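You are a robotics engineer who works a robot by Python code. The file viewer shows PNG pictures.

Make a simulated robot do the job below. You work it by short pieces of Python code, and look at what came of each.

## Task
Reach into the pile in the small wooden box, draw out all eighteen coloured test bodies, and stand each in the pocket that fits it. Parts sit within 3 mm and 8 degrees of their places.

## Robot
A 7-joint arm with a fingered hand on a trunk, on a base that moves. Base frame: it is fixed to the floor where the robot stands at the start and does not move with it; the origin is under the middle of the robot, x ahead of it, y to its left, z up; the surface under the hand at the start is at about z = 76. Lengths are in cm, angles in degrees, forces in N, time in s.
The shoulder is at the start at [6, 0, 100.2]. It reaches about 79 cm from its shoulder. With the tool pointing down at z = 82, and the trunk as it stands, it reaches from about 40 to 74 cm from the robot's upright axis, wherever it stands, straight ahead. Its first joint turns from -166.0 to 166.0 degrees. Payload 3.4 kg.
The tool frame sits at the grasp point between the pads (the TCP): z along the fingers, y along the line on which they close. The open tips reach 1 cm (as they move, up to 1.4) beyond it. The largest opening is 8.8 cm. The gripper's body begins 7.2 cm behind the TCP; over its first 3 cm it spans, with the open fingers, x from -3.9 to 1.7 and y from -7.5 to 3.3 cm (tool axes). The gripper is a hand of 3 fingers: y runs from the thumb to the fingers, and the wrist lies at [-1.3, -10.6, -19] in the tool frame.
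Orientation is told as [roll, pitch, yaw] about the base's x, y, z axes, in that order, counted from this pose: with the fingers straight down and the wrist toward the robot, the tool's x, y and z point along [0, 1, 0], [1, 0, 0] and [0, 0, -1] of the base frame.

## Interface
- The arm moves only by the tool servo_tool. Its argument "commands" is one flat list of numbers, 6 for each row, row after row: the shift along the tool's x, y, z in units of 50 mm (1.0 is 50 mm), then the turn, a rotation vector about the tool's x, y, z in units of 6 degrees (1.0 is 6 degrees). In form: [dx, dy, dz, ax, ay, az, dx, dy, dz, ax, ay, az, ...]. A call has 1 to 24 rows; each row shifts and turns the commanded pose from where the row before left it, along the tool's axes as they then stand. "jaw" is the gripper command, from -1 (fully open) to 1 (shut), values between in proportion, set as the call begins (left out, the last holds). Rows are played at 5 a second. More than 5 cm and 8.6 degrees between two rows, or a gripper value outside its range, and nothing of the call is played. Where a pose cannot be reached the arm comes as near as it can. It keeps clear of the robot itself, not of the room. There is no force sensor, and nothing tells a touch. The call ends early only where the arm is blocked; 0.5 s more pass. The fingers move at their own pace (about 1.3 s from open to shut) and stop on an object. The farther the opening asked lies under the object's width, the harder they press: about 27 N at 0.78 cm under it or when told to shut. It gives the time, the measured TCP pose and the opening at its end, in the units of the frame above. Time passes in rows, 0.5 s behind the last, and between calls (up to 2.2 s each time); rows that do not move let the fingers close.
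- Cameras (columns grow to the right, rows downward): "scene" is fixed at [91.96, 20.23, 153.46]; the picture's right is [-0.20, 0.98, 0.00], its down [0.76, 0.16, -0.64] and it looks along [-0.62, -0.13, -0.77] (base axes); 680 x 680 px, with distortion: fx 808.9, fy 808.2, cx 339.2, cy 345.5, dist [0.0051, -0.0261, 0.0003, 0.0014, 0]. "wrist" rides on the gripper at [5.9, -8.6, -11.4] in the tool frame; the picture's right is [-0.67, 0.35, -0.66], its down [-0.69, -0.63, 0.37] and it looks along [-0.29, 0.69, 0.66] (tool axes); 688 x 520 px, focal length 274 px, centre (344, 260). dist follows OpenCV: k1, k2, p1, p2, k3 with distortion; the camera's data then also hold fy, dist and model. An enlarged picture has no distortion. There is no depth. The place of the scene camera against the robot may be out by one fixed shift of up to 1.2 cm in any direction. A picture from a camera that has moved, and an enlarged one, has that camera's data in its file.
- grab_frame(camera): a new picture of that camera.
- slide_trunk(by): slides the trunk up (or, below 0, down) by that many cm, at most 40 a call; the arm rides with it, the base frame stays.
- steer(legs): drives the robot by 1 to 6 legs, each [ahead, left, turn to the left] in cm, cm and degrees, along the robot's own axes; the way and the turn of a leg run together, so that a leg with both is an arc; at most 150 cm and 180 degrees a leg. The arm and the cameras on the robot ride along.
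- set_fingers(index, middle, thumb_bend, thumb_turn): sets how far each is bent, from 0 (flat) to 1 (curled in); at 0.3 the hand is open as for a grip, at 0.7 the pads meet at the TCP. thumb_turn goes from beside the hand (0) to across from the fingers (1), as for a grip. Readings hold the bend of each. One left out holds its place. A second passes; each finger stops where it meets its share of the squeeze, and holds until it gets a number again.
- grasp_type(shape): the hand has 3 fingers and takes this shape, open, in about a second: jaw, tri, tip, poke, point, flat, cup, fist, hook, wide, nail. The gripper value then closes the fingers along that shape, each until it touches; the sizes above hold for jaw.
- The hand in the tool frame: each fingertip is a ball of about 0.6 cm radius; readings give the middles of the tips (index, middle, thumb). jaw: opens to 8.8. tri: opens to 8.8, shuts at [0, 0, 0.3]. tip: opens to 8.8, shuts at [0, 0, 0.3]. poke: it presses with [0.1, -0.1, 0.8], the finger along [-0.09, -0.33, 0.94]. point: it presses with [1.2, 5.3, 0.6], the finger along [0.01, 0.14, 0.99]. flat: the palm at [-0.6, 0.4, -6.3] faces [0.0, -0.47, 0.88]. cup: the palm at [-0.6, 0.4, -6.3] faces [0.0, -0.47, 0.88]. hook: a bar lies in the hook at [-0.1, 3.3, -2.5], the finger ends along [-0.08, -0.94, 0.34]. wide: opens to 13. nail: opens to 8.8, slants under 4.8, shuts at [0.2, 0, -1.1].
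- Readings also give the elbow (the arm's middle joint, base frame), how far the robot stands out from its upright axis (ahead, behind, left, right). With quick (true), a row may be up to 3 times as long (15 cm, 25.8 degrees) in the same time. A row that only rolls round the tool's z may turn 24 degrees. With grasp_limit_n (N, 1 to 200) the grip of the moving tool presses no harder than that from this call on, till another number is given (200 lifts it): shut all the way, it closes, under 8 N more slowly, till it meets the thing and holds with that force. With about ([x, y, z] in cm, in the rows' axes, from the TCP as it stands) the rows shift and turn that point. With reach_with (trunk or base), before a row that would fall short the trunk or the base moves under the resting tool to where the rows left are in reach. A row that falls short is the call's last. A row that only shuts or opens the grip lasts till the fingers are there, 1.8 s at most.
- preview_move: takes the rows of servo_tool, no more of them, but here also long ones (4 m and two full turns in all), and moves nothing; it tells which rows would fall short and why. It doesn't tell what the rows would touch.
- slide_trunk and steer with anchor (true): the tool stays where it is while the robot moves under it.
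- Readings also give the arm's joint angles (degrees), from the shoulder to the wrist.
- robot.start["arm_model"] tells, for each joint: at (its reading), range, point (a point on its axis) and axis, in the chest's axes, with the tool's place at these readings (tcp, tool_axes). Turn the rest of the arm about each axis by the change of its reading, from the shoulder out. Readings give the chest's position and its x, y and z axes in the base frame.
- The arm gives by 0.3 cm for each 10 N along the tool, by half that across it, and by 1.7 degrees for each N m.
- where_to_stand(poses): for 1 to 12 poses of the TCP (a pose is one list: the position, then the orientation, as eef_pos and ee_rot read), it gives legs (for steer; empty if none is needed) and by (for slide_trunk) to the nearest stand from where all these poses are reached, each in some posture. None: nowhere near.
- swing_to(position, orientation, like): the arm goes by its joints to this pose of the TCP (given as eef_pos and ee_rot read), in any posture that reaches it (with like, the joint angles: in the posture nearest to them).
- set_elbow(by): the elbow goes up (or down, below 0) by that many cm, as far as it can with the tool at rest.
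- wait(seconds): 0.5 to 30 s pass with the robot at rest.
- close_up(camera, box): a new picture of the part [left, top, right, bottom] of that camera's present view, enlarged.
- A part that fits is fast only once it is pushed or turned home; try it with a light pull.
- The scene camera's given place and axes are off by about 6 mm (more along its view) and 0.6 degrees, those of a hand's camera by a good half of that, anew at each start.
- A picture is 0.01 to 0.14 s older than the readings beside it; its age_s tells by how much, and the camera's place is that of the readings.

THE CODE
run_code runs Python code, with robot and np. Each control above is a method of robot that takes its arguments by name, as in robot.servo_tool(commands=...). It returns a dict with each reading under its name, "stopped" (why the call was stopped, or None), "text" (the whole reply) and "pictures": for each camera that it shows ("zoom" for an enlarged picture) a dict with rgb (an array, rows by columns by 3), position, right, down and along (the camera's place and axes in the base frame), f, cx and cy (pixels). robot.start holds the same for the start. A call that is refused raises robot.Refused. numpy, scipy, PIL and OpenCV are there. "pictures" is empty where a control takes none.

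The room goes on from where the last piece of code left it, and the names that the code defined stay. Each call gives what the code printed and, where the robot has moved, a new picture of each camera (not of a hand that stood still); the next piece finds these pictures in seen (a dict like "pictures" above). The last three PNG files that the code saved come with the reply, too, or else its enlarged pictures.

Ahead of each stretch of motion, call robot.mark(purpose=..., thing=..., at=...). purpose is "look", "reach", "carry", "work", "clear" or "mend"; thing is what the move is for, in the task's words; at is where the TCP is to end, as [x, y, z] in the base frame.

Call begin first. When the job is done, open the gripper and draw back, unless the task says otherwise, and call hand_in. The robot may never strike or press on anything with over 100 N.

Request:
begin()

```text
The code runs in /workdir/runs/start0.
time: 0.0
eef_pos: [45.48, 9.85, 110.52]
ee_rot: [-0.1, 0.0, 0.0]
width: 8.76
shape: jaw
bend: [0.3, 0.3, 0.3, 0.97]
fingertips: [[0.42, 4.9, 0.21], [-0.87, 5.05, 0.29], [0.02, -5.02, 0.1]]
joint angles: [-13.1, -9.6, 2.9, 100.5, -11.4, 53.8, 19.9]
elbow: [5.01, 0.07, 126.28]
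trunk travel left (down, up): [-47.5, 11.5]
robot x, y, heading: [-0.02, 0.15, 0.0]
stands out: [51.8, 24.5, 23.7, 23.6]
chest position: [0.04, -0.03, 100.14]
chest axes: [[1.0, 0.0, 0.0005], [0.0, 1.0, -0.0007], [-0.0005, 0.0007, 1.0]]
at 0 s; pictures: scene, wrist
```

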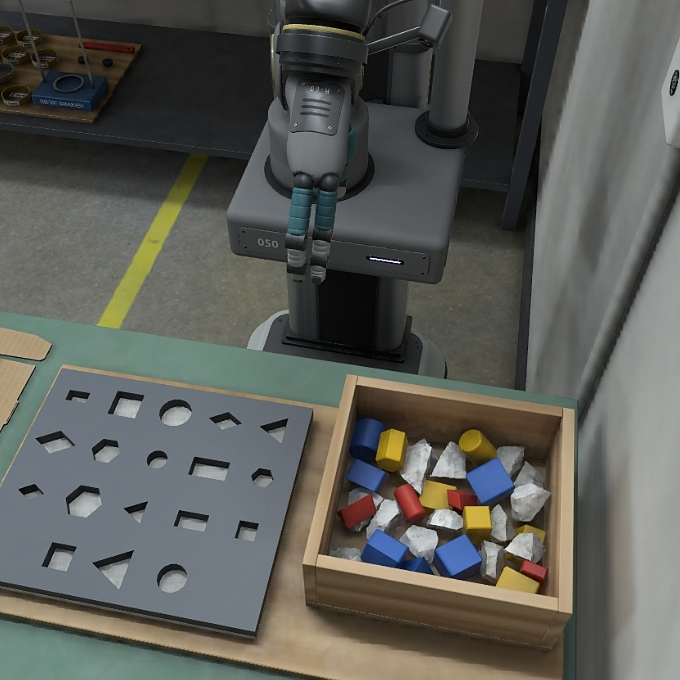

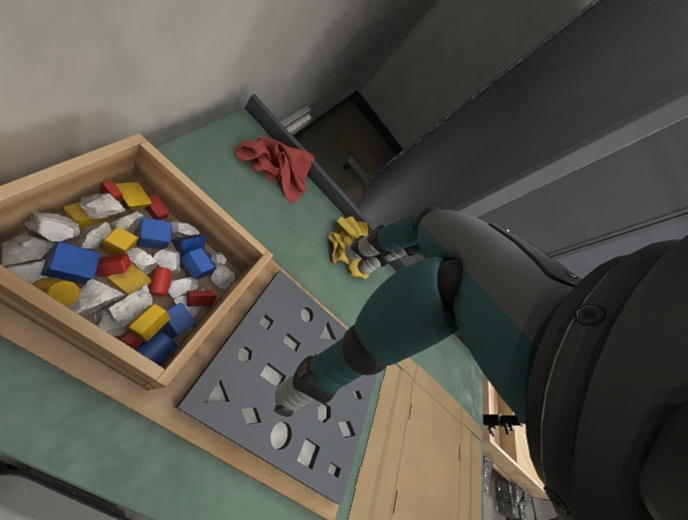

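```python
import numpy as np, cv2, json
from PIL import Image
s=robot.start
print(s.keys())
for k,v in s['pictures'].items():
    print(k,{a:(b if a!='rgb' else b.shape) for a,b in v.items()})
print(s['arm_model'])
print(s['text'])
z1=robot.close_up(camera='scene',box=[310,370,590,650])
z2=robot.close_up(camera='scene',box=[0,340,320,660])
for z in (z1,z2):
    print({a:(b if a!='rgb' else b.shape) for a,b in z['pictures']['zoom'].items()})
    print(z['text'])
```

```text
dict_keys(['stopped', 'text', 'time', 'eef_pos', 'ee_rot', 'width', 'shape', 'bend', 'fingertips', 'joint angles', 'elbow', 'trunk travel left (down, up)', 'robot x, y, heading', 'stands out', 'chest position', 'chest axes', 'pictures', 'arm_model'])
scene {'position': array([ 91.96,  20.23, 153.46]), 'right': array([-0.2022,  0.9793,  0.    ]), 'down': array([ 0.7561,  0.1561, -0.6356]), 'along': array([-0.6224, -0.1285, -0.7721]), 'f': 808.9, 'cx': 339.2, 'cy': 345.5, 'fy': 808.2, 'dist': array([ 0.0051, -0.0261,  0.0003,  0.0014,  0.    ]), 'model': 'radial', 'age_s': 0.113, 'rgb': (680, 680, 3)}
wrist {'position': array([ 37.01,  15.76, 121.73]), 'right': array([ 0.3484, -0.6703,  0.6553]), 'down': array([-0.6295, -0.6852, -0.3663]), 'along': array([ 0.6944, -0.2849, -0.6608]), 'f': 274.2, 'cx': 344.0, 'cy': 260.0, 'age_s': 0.11, 'rgb': (520, 688, 3)}
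{'at': [-13.14, -9.59, 2.87, 100.46, -11.35, 53.78, 19.92], 'range': [[-164.0, 164.0], [-84.0, 118.0], [-147.0, 147.0], [2.0, 147.0], [-164.0, 164.0], [-115.0, 115.0], [-172.0, 172.0]], 'point': [[6.05, -0.06, -15.32], [6.05, -0.07, 0.03], [4.79, -0.37, 7.74], [5.09, -0.13, 26.28], [14.69, 2.64, 29.54], [35.0, 8.44, 29.21], [39.21, 8.45, 23.62]], 'axis': [[-0.0005, 0.0007, -1.0], [-0.2273, 0.9738, 0.0008], [-0.1617, -0.0385, 0.9861], [-0.2751, 0.9614, -0.0076], [0.9613, 0.2749, -0.0157], [-0.2722, 0.9403, -0.2042], [0.6014, 0.0006, -0.7989]], 'slides': [False, False, False, False, False, False, False], 'tcp': [45.58, 9.73, 10.23], 'tool_axes': [[-0.0001, 1.0, 0.0007], [1.0, 0.0001, -0.0005], [-0.0005, 0.0007, -1.0]]}
time: 0.0
eef_pos: [45.48, 9.85, 110.52]
ee_rot: [-0.1, 0.0, 0.0]
width: 8.76
shape: jaw
bend: [0.3, 0.3, 0.3, 0.97]
fingertips: [[0.42, 4.9, 0.21], [-0.87, 5.05, 0.29], [0.02, -5.02, 0.1]]
joint angles: [-13.1, -9.6, 2.9, 100.5, -11.4, 53.8, 19.9]
elbow: [5.01, 0.07, 126.28]
trunk travel left (down, up): [-47.5, 11.5]
robot x, y, heading: [-0.02, 0.15, 0.0]
stands out: [51.8, 24.5, 23.7, 23.6]
chest position: [0.04, -0.03, 100.14]
chest axes: [[1.0, 0.0, 0.0005], [0.0, 1.0, -0.0007], [-0.0005, 0.0007, 1.0]]
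{'position': array([ 91.96,  20.23, 153.46]), 'right': array([-0.2022,  0.9793,  0.    ]), 'down': array([ 0.7561,  0.1561, -0.6356]), 'along': array([-0.6224, -0.1285, -0.7721]), 'f': 1963.2, 'cx': 71.6, 'cy': -59.5, 'age_s': 0.113, 'rgb': (680, 680, 3)}
2.43 times; it has an f, cx and cy of its own
{'position': array([ 91.96,  20.23, 153.46]), 'right': array([-0.2022,  0.9793,  0.    ]), 'down': array([ 0.7561,  0.1561, -0.6356]), 'along': array([-0.6224, -0.1285, -0.7721]), 'f': 1712.8, 'cx': 720.5, 'cy': 11.9, 'age_s': 0.113, 'rgb': (680, 680, 3)}
2.12 times; it has an f, cx and cy of its own
at 0 s; pictures: 002_zoom.png, 003_zoom.png
```

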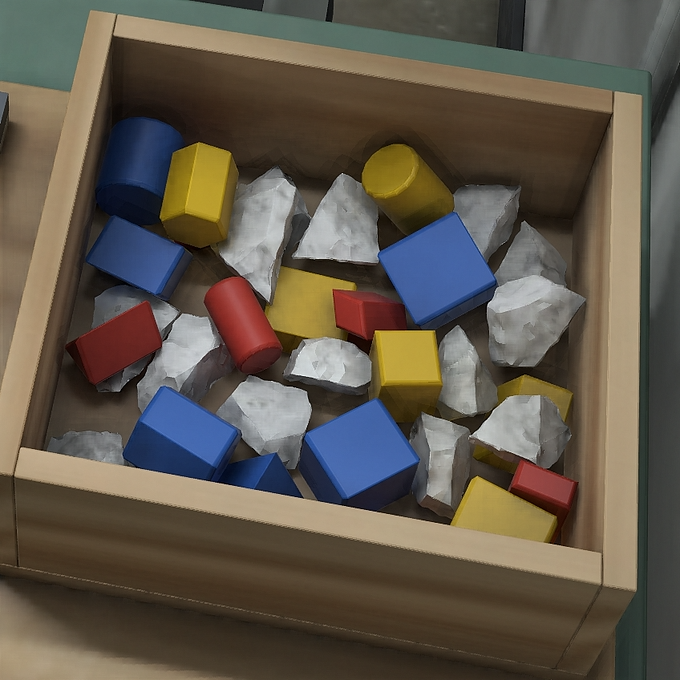

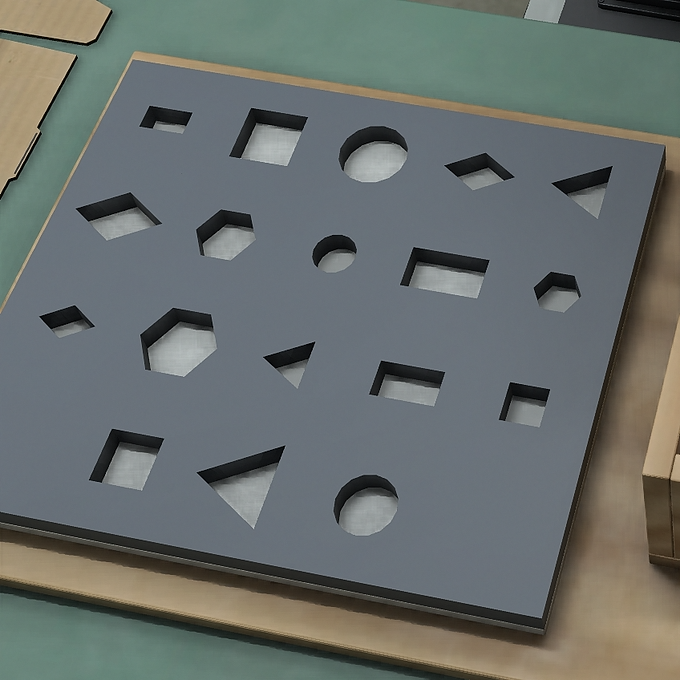

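```python
import time, os, pickle
print(os.getcwd(), os.listdir('.'))
import scipy; print(scipy.__version__, cv2.__version__, os.cpu_count())
lib = r'''
import numpy as np, cv2
from PIL import Image
from scipy.spatial.transform import Rotation as Rot
from scipy.optimize import least_squares
def nrm(v):
    v=np.asarray(v,float); return v/np.linalg.norm(v)
def camR(c):
    R=np.stack([c['right'],c['down'],c['along']],1).astype(float)
    U,S,Vt=np.linalg.svd(R); return U@Vt
def proj(c,P):
    P=np.asarray(P,float); q=(P-c['position'])@camR(c)
    x=q[...,0]/q[...,2]; y=q[...,1]/q[...,2]
    if 'dist' in c:
        k1,k2,p1,p2,k3=c['dist']; r2=x*x+y*y; k=1+k1*r2+k2*r2*r2+k3*r2**3
        x,y=x*k+2*p1*x*y+p2*(r2+2*x*x), y*k+p1*(r2+2*y*y)+2*p2*x*y
    return np.stack([c['f']*x+c['cx'],c.get('fy',c['f'])*y+c['cy']],-1)
def ray(c,uv):
    uv=np.asarray(uv,float)
    x=(uv[...,0]-c['cx'])/c['f']; y=(uv[...,1]-c['cy'])/c.get('fy',c['f'])
    if 'dist' in c:
        k1,k2,p1,p2,k3=c['dist']; x0,y0=x,y
        for i in range(6):
            r2=x*x+y*y; k=1+k1*r2+k2*r2*r2+k3*r2**3
            x,y=(x0-2*p1*x*y-p2*(r2+2*x*x))/k,(y0-p1*(r2+2*y*y)-2*p2*x*y)/k
    d=np.stack([x,y,np.ones_like(x)],-1)@camR(c).T
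    return d/np.linalg.norm(d,axis=-1,keepdims=True)
def onz(c,uv,z):
    d=ray(c,uv); t=(z-c['position'][2])/d[...,2]
    return c['position']+d*t[...,None]
def tri(obs):
    A=np.zeros((3,3));b=np.zeros(3)
    for c,uv in obs:
        d=ray(c,uv); M=np.eye(3)-np.outer(d,d); A+=M; b+=M@c['position']
    P=np.linalg.solve(A,b)
    return P,[np.linalg.norm(np.cross(P-c['position'],ray(c,uv))) for c,uv in obs]
R0=np.array([[0,1,0],[1,0,0],[0,0,-1.]]).T
def rpy2R(rpy): return Rot.from_euler('xyz',rpy,degrees=True).as_matrix()@R0
def R2rpy(R): return Rot.from_matrix(R@R0.T).as_euler('xyz',degrees=True)
def save(a,name): Image.fromarray(np.ascontiguousarray(a).astype(np.uint8)).save(name)
'''
open('lib.py','w').write(lib); exec(lib)
np.set_printoptions(precision=2,suppress=True,linewidth=160)
def zoom(cam,box):
    return robot.close_up(camera=cam,box=[float(b) for b in box])['pictures']['zoom']
S0=s['pictures']['scene']; W0=s['pictures']['wrist']
Zs_box=z1['pictures']['zoom']; Zs_board=z2['pictures']['zoom']
Zw_box=zoom('wrist',[0,130,280,400])
Zw_board=zoom('wrist',[165,260,405,520])
for z in (Zw_box,Zw_board): print({a:(b if a!='rgb' else b.shape) for a,b in z.items()})
```

```text
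/workdir/runs/start0 ['now.json', '.link', '.new', '.mark', '.shown', 'printed.txt', 'pics']
1.16.1 4.12.0 2
{'position': array([ 37.01,  15.76, 121.73]), 'right': array([ 0.35, -0.67,  0.66]), 'down': array([-0.63, -0.69, -0.37]), 'along': array([ 0.69, -0.28, -0.66]), 'f': 528.1, 'cx': 662.5, 'cy': 250.4, 'age_s': 0.11, 'rgb': (520, 688, 3)}
{'position': array([ 37.01,  15.76, 121.73]), 'right': array([ 0.35, -0.67,  0.66]), 'down': array([-0.63, -0.69, -0.37]), 'along': array([ 0.69, -0.28, -0.66]), 'f': 548.4, 'cx': 462.0, 'cy': 0.0, 'age_s': 0.11, 'rgb': (520, 688, 3)}
at 0 s; pictures: 004_zoom.png, 005_zoom.png
```

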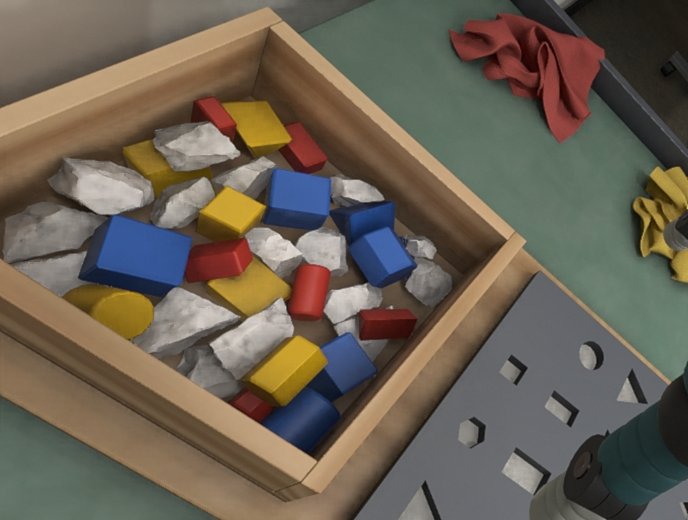

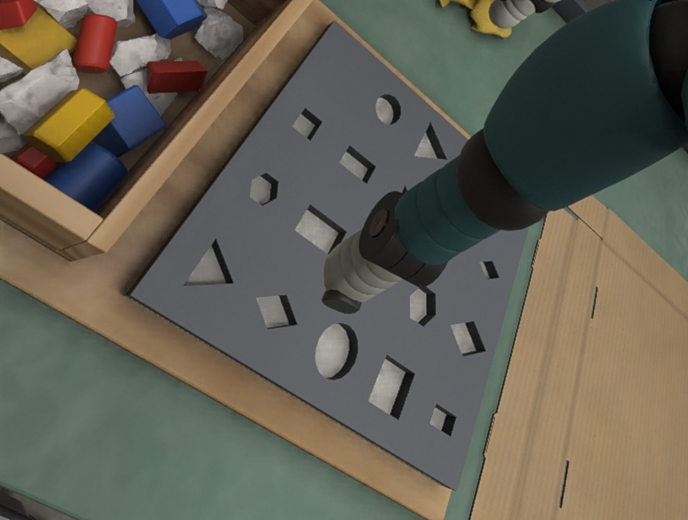

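```python
lib2 = r'''
def zoom(cam,box):
    return robot.close_up(camera=cam,box=[float(b) for b in box])['pictures']['zoom']
def mosaic(cam,box,k=6.0):
    W,H=(680,680) if cam=='scene' else (688,520)
    tw,th=W/k,H/k
    l,t,r,b=box
    l=max(l,0);t=max(t,0);r=min(r,W);b=min(b,H)
    nx=max(1,int(np.ceil((r-l-4)/(tw-4)))); ny=max(1,int(np.ceil((b-t-4)/(th-4))))
    xs=np.linspace(l,r-tw,nx) if nx>1 else [min(max((l+r-tw)/2,0),W-tw)]
    ys=np.linspace(t,b-th,ny) if ny>1 else [min(max((t+b-th)/2,0),H-th)]
    tiles=[zoom(cam,[x,y,x+tw,y+th]) for y in ys for x in xs]
    f=float(np.median([z['f'] for z in tiles]))
    ext=np.array([[(0-z['cx'])/z['f']*f,(0-z['cy'])/z['f']*f,(W-1-z['cx'])/z['f']*f,(H-1-z['cy'])/z['f']*f] for z in tiles])
    x0,y0=np.floor(ext[:,:2].min(0)); x1,y1=np.ceil(ext[:,2:].max(0))
    OW,OH=int(x1-x0+1),int(y1-y0+1)
    acc=np.zeros((OH,OW,3),np.float32); wt=np.zeros((OH,OW),np.float32)
    yy,xx=np.mgrid[:H,:W]; w0=np.clip(np.minimum(np.minimum(xx,W-1-xx),np.minimum(yy,H-1-yy))/12.,0.001,1).astype(np.float32)
    for z in tiles:
        sc=f/z['f']; M=np.array([[sc,0,-z['cx']*sc-x0],[0,sc,-z['cy']*sc-y0]])
        w=cv2.warpAffine(w0,M,(OW,OH)); im=cv2.warpAffine(z['rgb'].astype(np.float32),M,(OW,OH),flags=cv2.INTER_CUBIC,borderMode=cv2.BORDER_REPLICATE)
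        acc+=im*w[...,None]; wt+=w
    out={k_:tiles[0][k_] for k_ in ('position','right','down','along')}
    out.update(f=f,cx=-x0,cy=-y0,rgb=np.clip(acc/np.maximum(wt,1e-6)[...,None],0,255).astype(np.uint8),cam=cam)
    return out
def crop(c,box,scale=1.0):
    l,t,r,b=[int(round(v)) for v in box]
    M=np.array([[scale,0,-l*scale],[0,scale,-t*scale]],float)
    src=c['rgb']
    if scale<0.7: src=cv2.GaussianBlur(src,(0,0),0.4/scale)
    im=cv2.warpAffine(src,M,(int((r-l)*scale),int((b-t)*scale)),flags=cv2.INTER_CUBIC)
    o=dict(c); o.update(rgb=im,f=c['f']*scale,cx=(c['cx']-l)*scale,cy=(c['cy']-t)*scale)
    if 'fy' in o: o['fy']=c['fy']*scale
    return o
def grid(im,step=100,off=(0,0)):
    im=np.ascontiguousarray(im).copy(); H,W=im.shape[:2]
    for x in range(0,W,step):
        cv2.line(im,(x,0),(x,8),(0,255,0),1); cv2.putText(im,str(x),(x+2,20),0,0.4,(0,255,0),1)
    for y in range(0,H,step):
        cv2.line(im,(0,y),(8,y),(0,255,0),1); cv2.putText(im,str(y),(10,y+4),0,0.4,(0,255,0),1)
    return im
'''
open('lib2.py','w').write(lib2); exec(lib2)
t0=time.time()
MSbox=mosaic('scene',[300,370,590,660]); print(time.time()-t0)
MSbrd=mosaic('scene',[0,350,325,650])
MWbox=mosaic('wrist',[0,130,280,395]); MWbrd=mosaic('wrist',[170,265,390,510])
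print(time.time()-t0)
for m in (MSbox,MSbrd,MWbox,MWbrd): print(m['rgb'].shape,m['f'],m['cx'],m['cy'])
save(MSbox['rgb'],'a.png'); save(MWbox['rgb'],'b.png'); save(MSbrd['rgb'],'c.png')
```

```text
17.02855634689331
66.31397151947021
(1740, 1739, 3) 4847.7 237.0 -146.0
(1802, 1953, 3) 4840.8 2037.0 -26.0
(1590, 1681, 3) 1644.5 2064.0 780.0
(1470, 1320, 3) 1644.5 1044.0 -30.0
at 0 s; pictures: a.png, b.png, c.png
```

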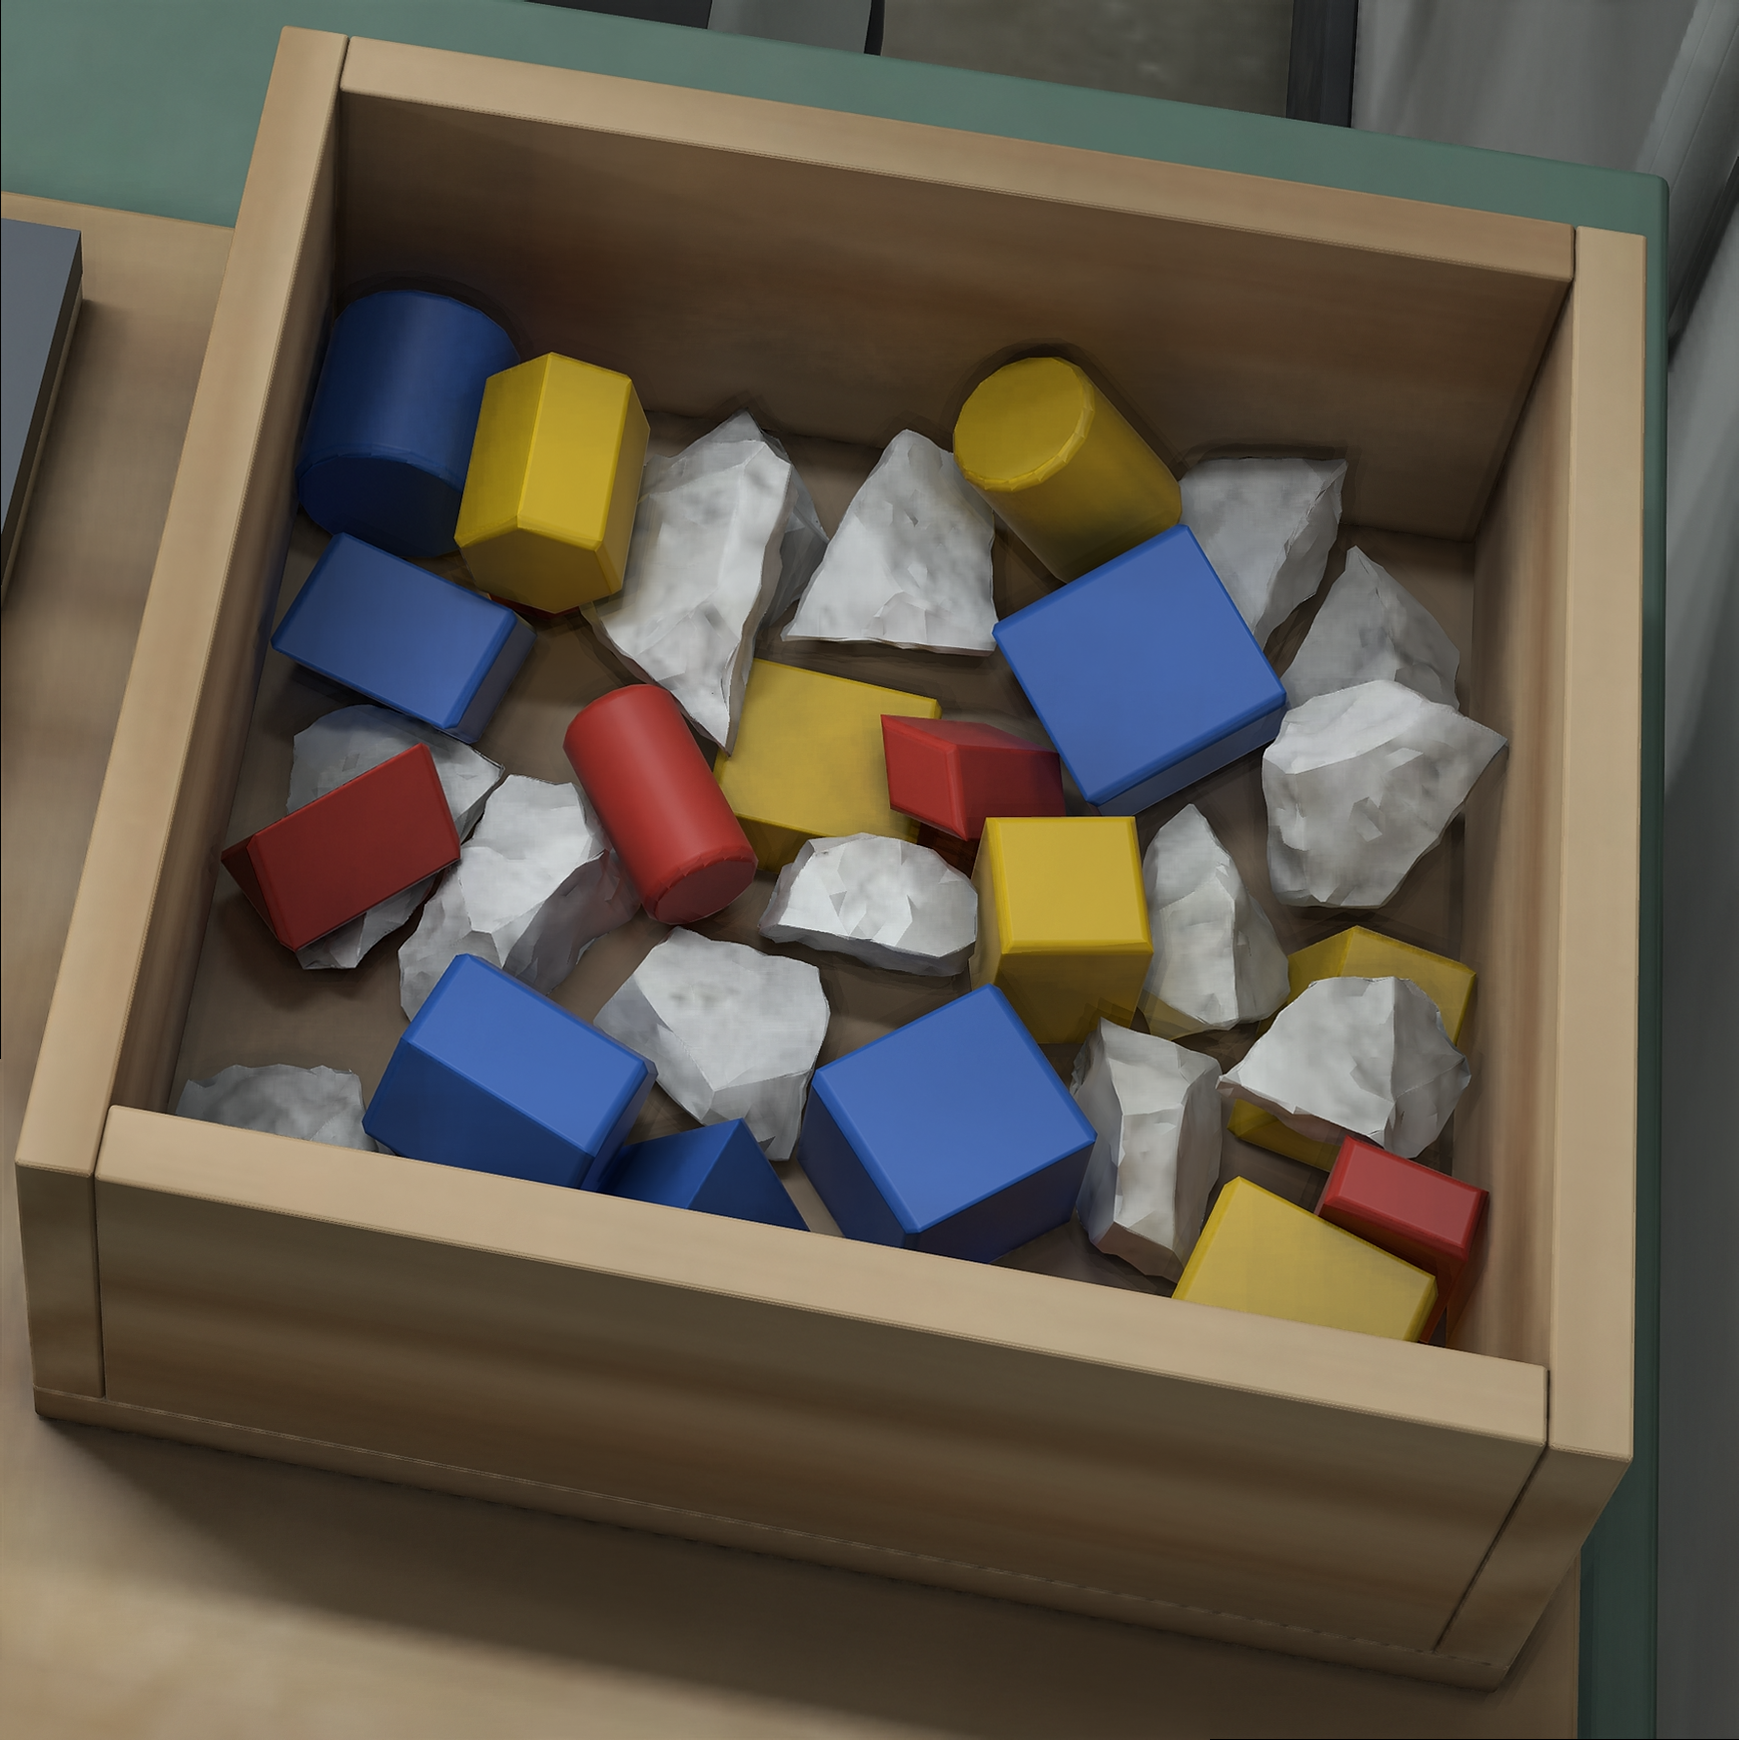

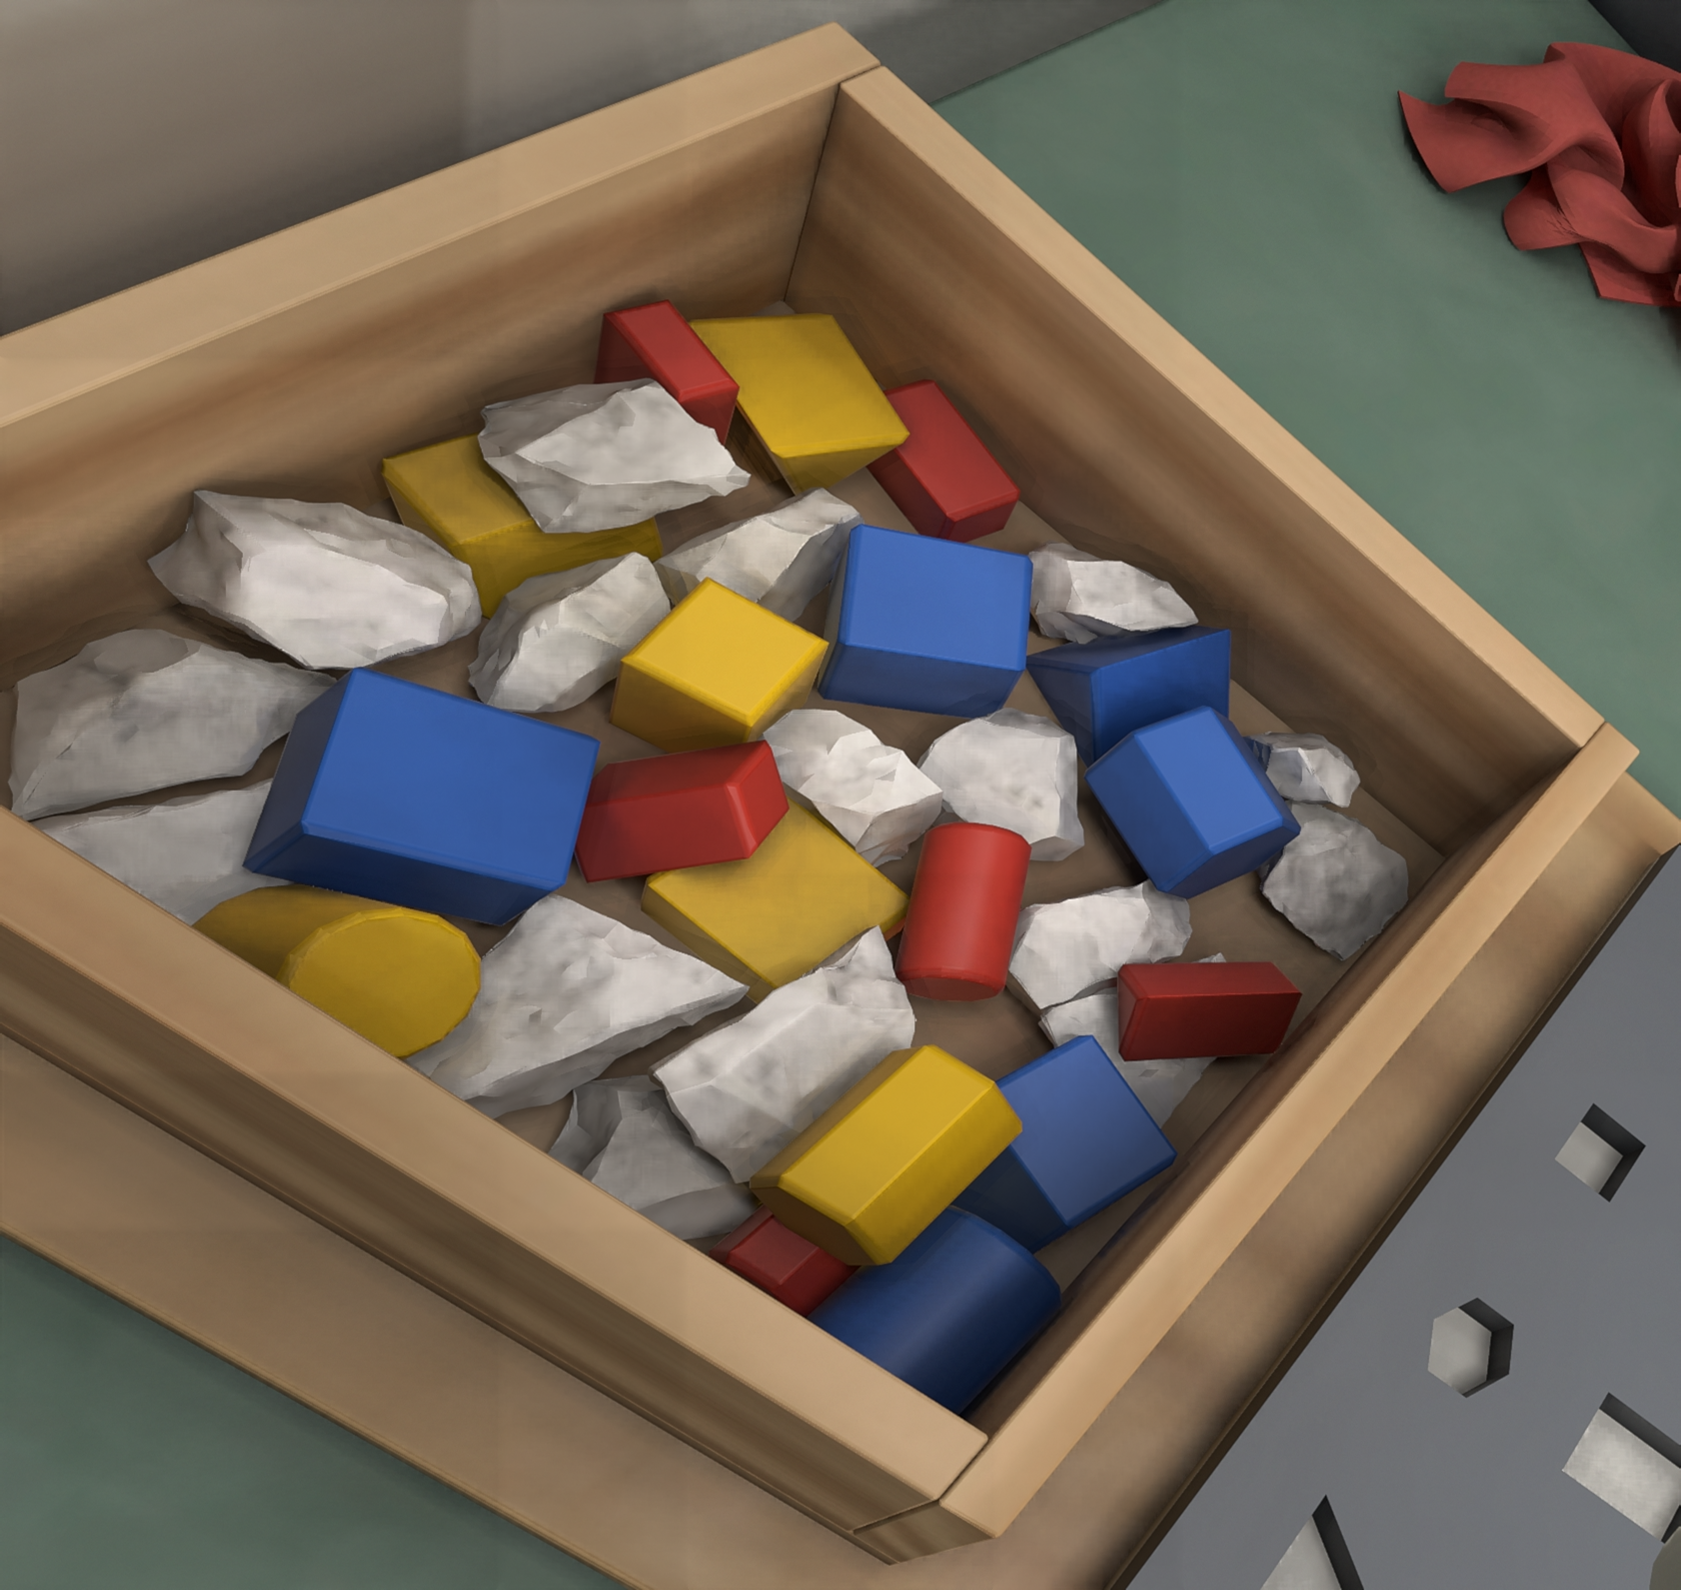

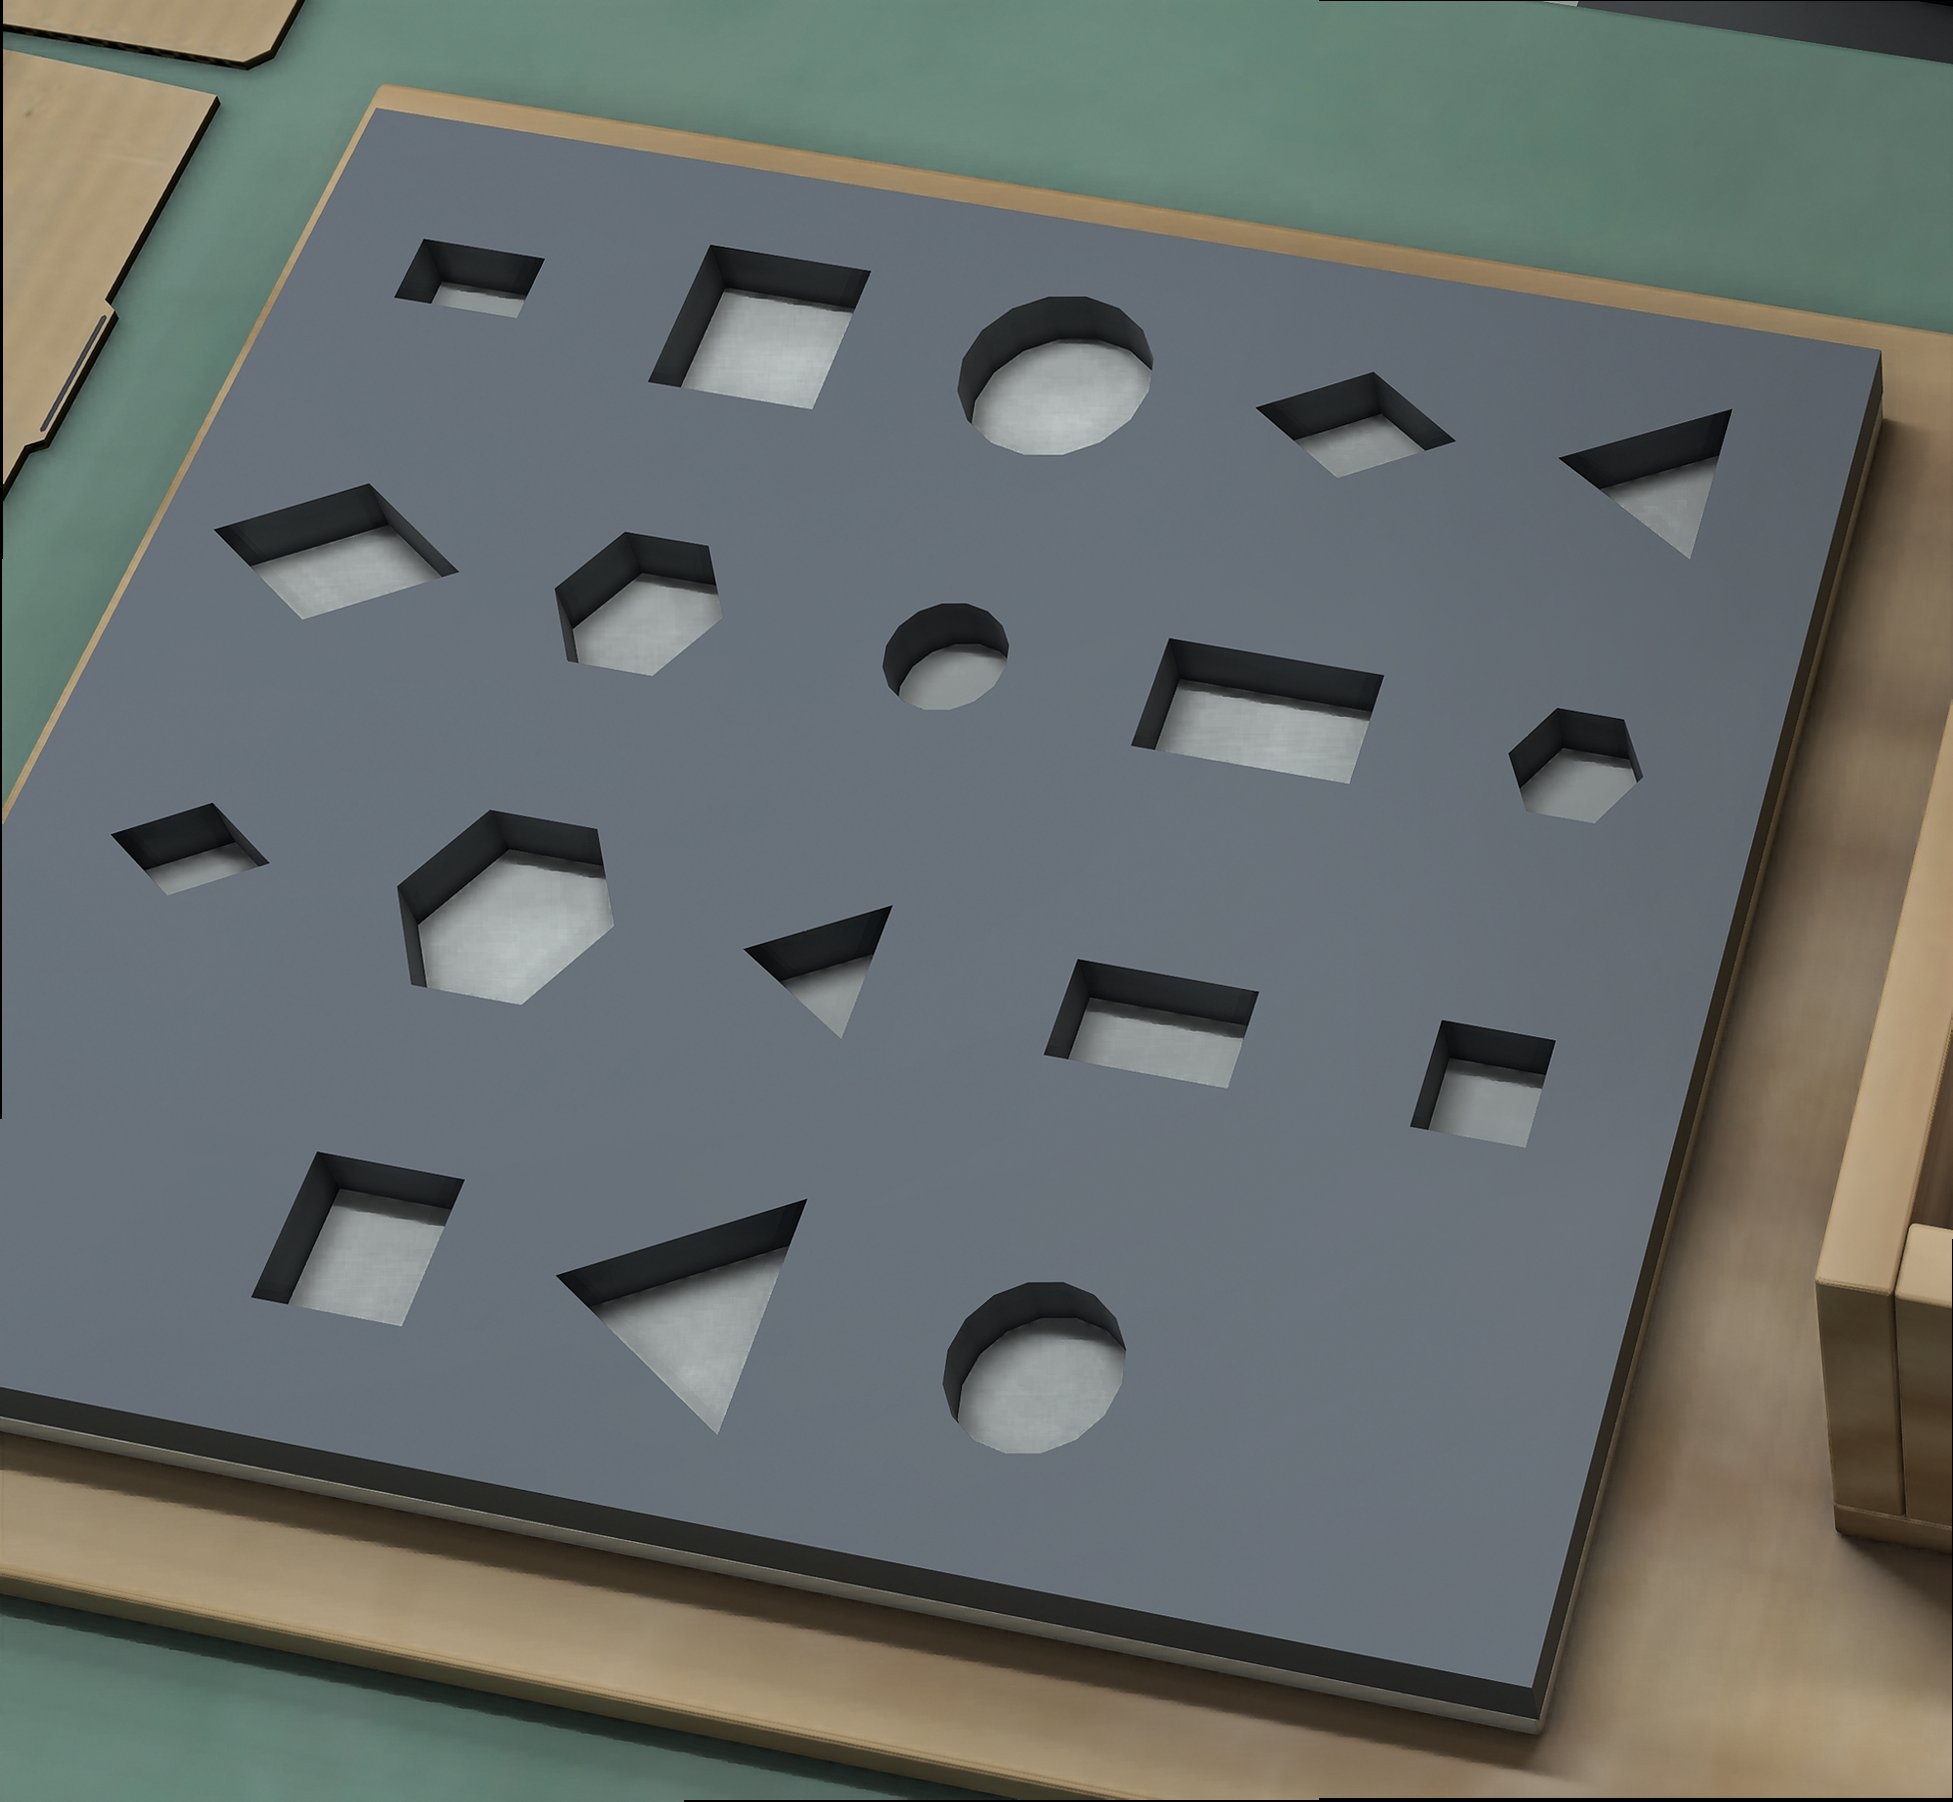

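```python
MShand=mosaic('scene',[255,90,370,300])
pickle.dump(dict(MSbox=MSbox,MSbrd=MSbrd,MWbox=MWbox,MWbrd=MWbrd,MShand=MShand,S0=S0,W0=W0,start={k:v for k,v in s.items() if k!='pictures'}),open('start.pkl','wb'))
save(MShand['rgb'],'a.png'); save(MWbrd['rgb'],'b.png')
print(MShand['cx'],MShand['cy'],MShand['f'])
```

```text
506.0 1533.0 4846.0
at 0 s; pictures: a.png, b.png
```

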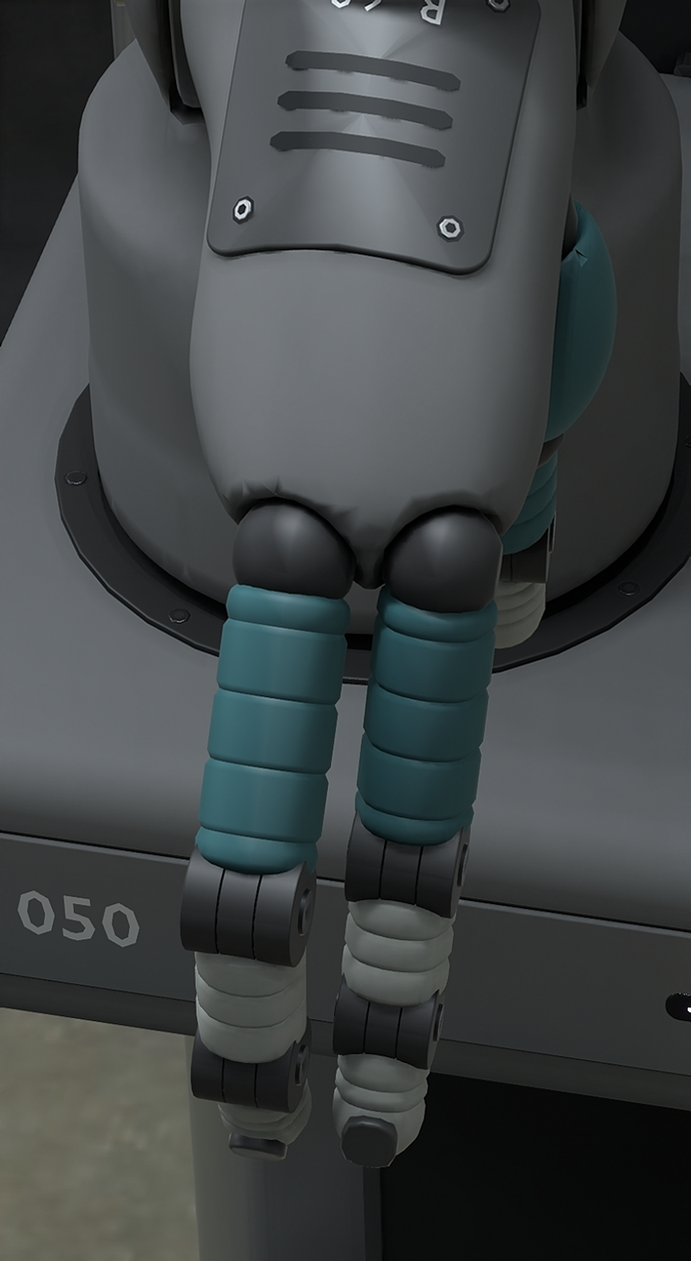

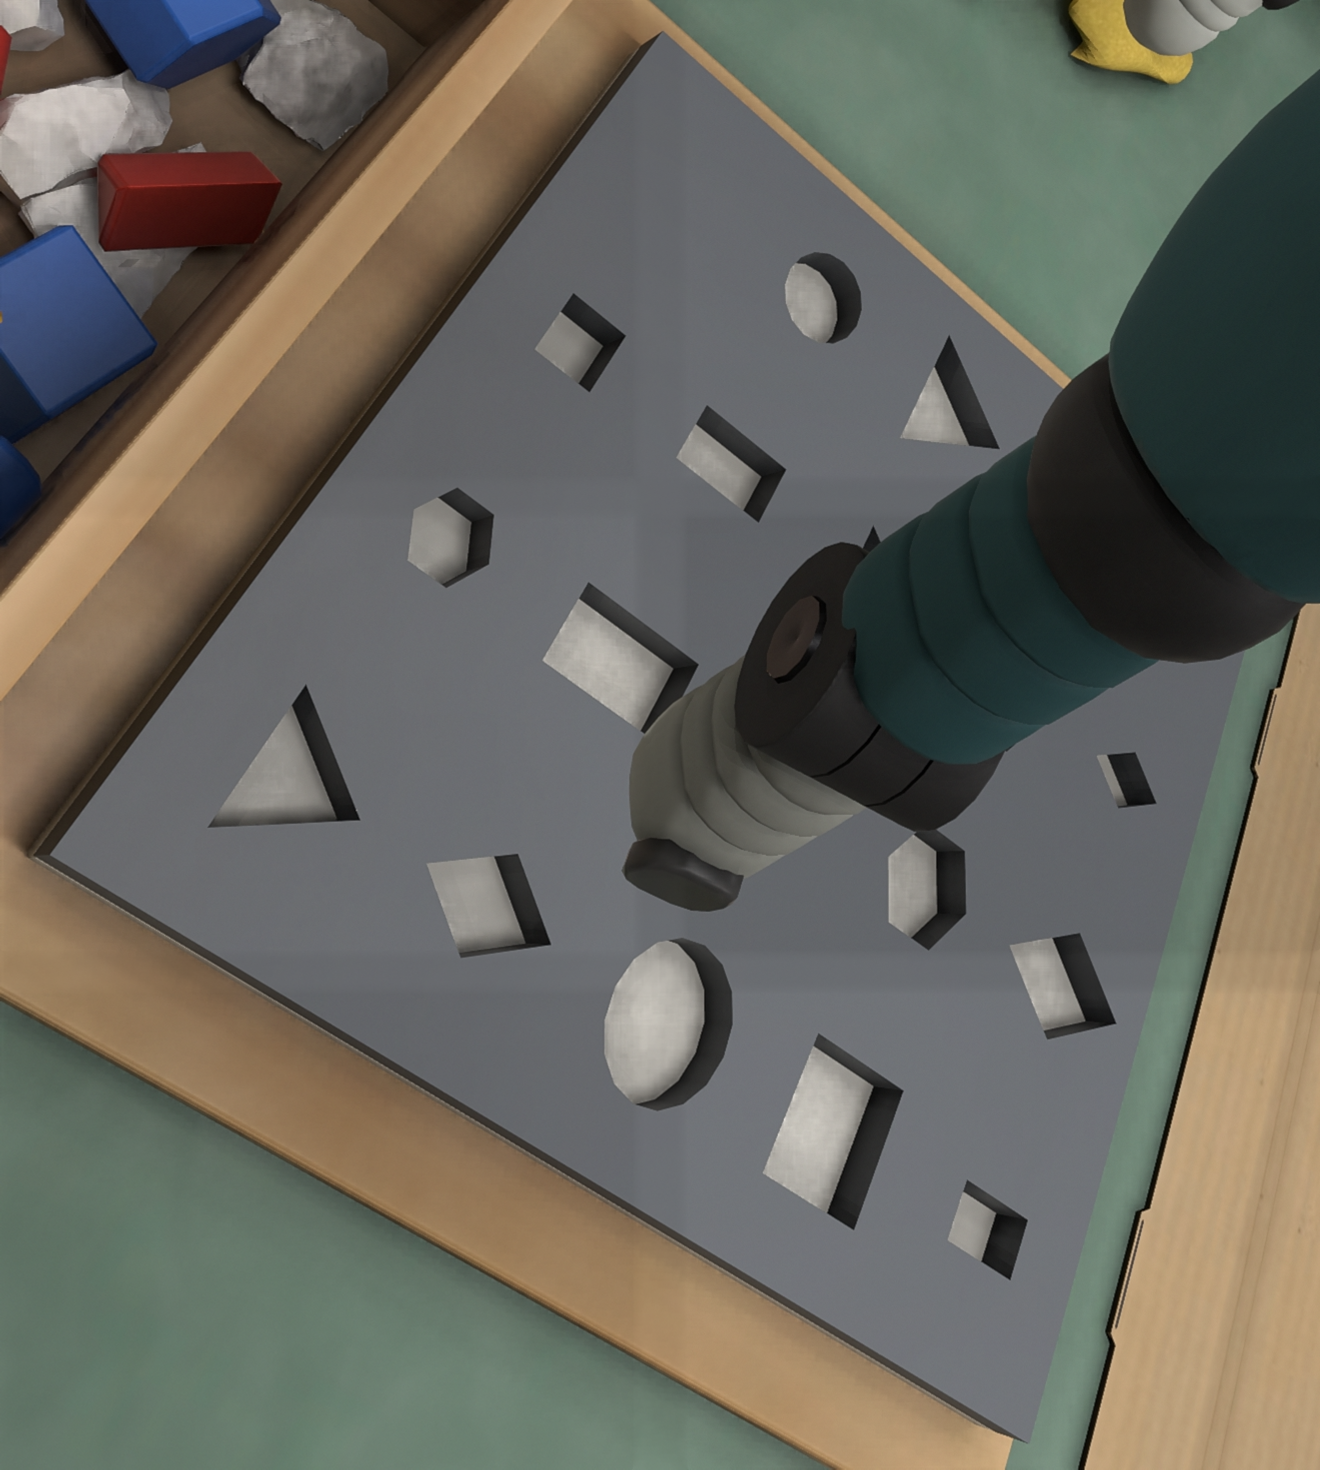

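```python
PS={'rect_S':[(424,239),(545,259),(517,318),(394,297)],
'sq_L':[(711,245),(871,271),(812,409),(648,381)],
'rh_M':[(1256,407),(1374,372),(1456,441),(1338,478)],
'tri_M':[(1559,458),(1732,409),(1690,559)],
'rh_L':[(214,529),(369,484),(459,572),(303,619)],
'hex_M':[(625,532),(709,546),(722,618),(653,676),(568,661),(555,589)],
'rect_L':[(1170,638),(1384,675),(1350,783),(1131,745)],
'hex_S':[(1557,708),(1624,719),(1643,777),(1595,823),(1527,811),(1508,753)],
'rh_S':[(111,834),(213,803),(270,863),(167,895)],
'hex_L':[(490,810),(597,829),(614,926),(521,1005),(411,985),(397,886)],
'tri_S':[(743,949),(892,906),(841,1038)],
'rect_M':[(1078,959),(1259,992),(1228,1088),(1044,1054)],
'sq_S':[(1442,1020),(1556,1041),(1526,1147),(1410,1126)],
'sq_M':[(317,1152),(465,1179),(402,1326),(251,1297)],
'tri_L':[(556,1275),(807,1199),(717,1435)]}
PW={'sq_S':[(590,391),(535,348),(573,293),(625,336)],
'rect_M':[(759,521),(677,458),(707,406),(786,470)],
'tri_L':[(999,449),(901,437),(949,335)],
'tri_M':[(360,820),(208,827),(306,685)],
'rh_M':[(551,944),(460,957),(428,863),(518,854)],
'sq_L':[(854,1229),(763,1173),(818,1034),(903,1091)],
'rect_S':[(1011,1279),(947,1240),(967,1181),(1027,1220)],
'rh_L':[(1116,1023),(1047,1038),(1010,944),(1080,934)]}
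for k in PW:
    for a,b in zip(PS[k],PW[k]):
        P,e=tri([(MSbrd,a),(MWbrd,b)]); print(k,P,np.round(e[0],2))
# box corners
for nm,a,b in [('in NR top',(343,90),(None)),('in FL top',(1545,1367),(840,88)),('in FR top',(110,1106),(1582,750)),('out FR top',(17,1160),(1638,752)),('out FL top',(1632,1458),(835,22)),('out NR top',(283,27),(998,1535)),('bluecube',(990,985),(852,645)),('ysq',(988,818),(750,725))]:
    if b: print(nm,*tri([(MSbox,a),(MWbox,b)]))
```

```text
sq_S [56.73  3.05 79.57] 0.29
sq_S [56.7   5.01 79.55] 0.28
sq_S [58.64  5.03 79.52] 0.29
sq_S [58.66  3.06 79.49] 0.3
rect_M [56.92 -3.29 79.56] 0.3
rect_M [56.84 -0.15 79.52] 0.28
rect_M [58.63 -0.12 79.49] 0.28
rect_M [58.68 -3.3  79.49] 0.3
tri_L [64.03 -9.71 79.48] 0.34
tri_L [61.96 -6.21 79.54] 0.31
tri_L [66.02 -6.18 79.47] 0.32
tri_M [45.43  1.95 79.55] 0.26
tri_M [43.74  4.79 79.58] 0.25
tri_M [47.03  4.82 79.54] 0.25
rh_M [45.52 -3.77 79.56] 0.28
rh_M [44.3  -1.89 79.55] 0.27
rh_M [45.47  0.01 79.58] 0.25
rh_M [46.67 -1.87 79.53] 0.26
sq_L [ 44.11 -14.97  79.54] 0.3
sq_L [ 44.05 -11.81  79.53] 0.29
sq_L [ 47.21 -11.78  79.5 ] 0.29
sq_L [ 47.26 -14.95  79.51] 0.31
rect_S [ 45.1  -20.32  79.55] 0.31
rect_S [ 45.04 -17.92  79.49] 0.31
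rect_S [ 46.4  -17.92  79.49] 0.29
rect_S [ 46.45 -20.33  79.49] 0.33
rh_L [ 51.93 -21.36  79.51] 0.34
rh_L [ 50.45 -19.03  79.52] 0.32
rh_L [ 51.88 -16.67  79.54] 0.31
rh_L [ 53.34 -19.02  79.49] 0.31
in FL top [61.59 33.13 86.83] [np.float64(0.24222803581459904), np.float64(0.24222803581461022)]
in FR top [61.94 12.38 86.83] [np.float64(0.24910498416965757), np.float64(0.24910498416965768)]
out FR top [63.06 11.27 86.86] [np.float64(0.2771370459514761), np.float64(0.27713704595148353)]
out FL top [62.71 34.36 86.92] [np.float64(0.24755037870809107), np.float64(0.24755037870810054)]
out NR top [42.   10.95 86.96] [np.float64(0.22962237334919058), np.float64(0.22962237334918884)]
bluecube [54.65 25.11 81.64] [np.float64(0.20061618720007252), np.float64(0.20061618720007446)]
ysq [51.86 24.79 82.  ] [np.float64(0.24630756460562417), np.float64(0.24630756460562034)]
at 0 s; pictures: none, as the robot has not moved
```

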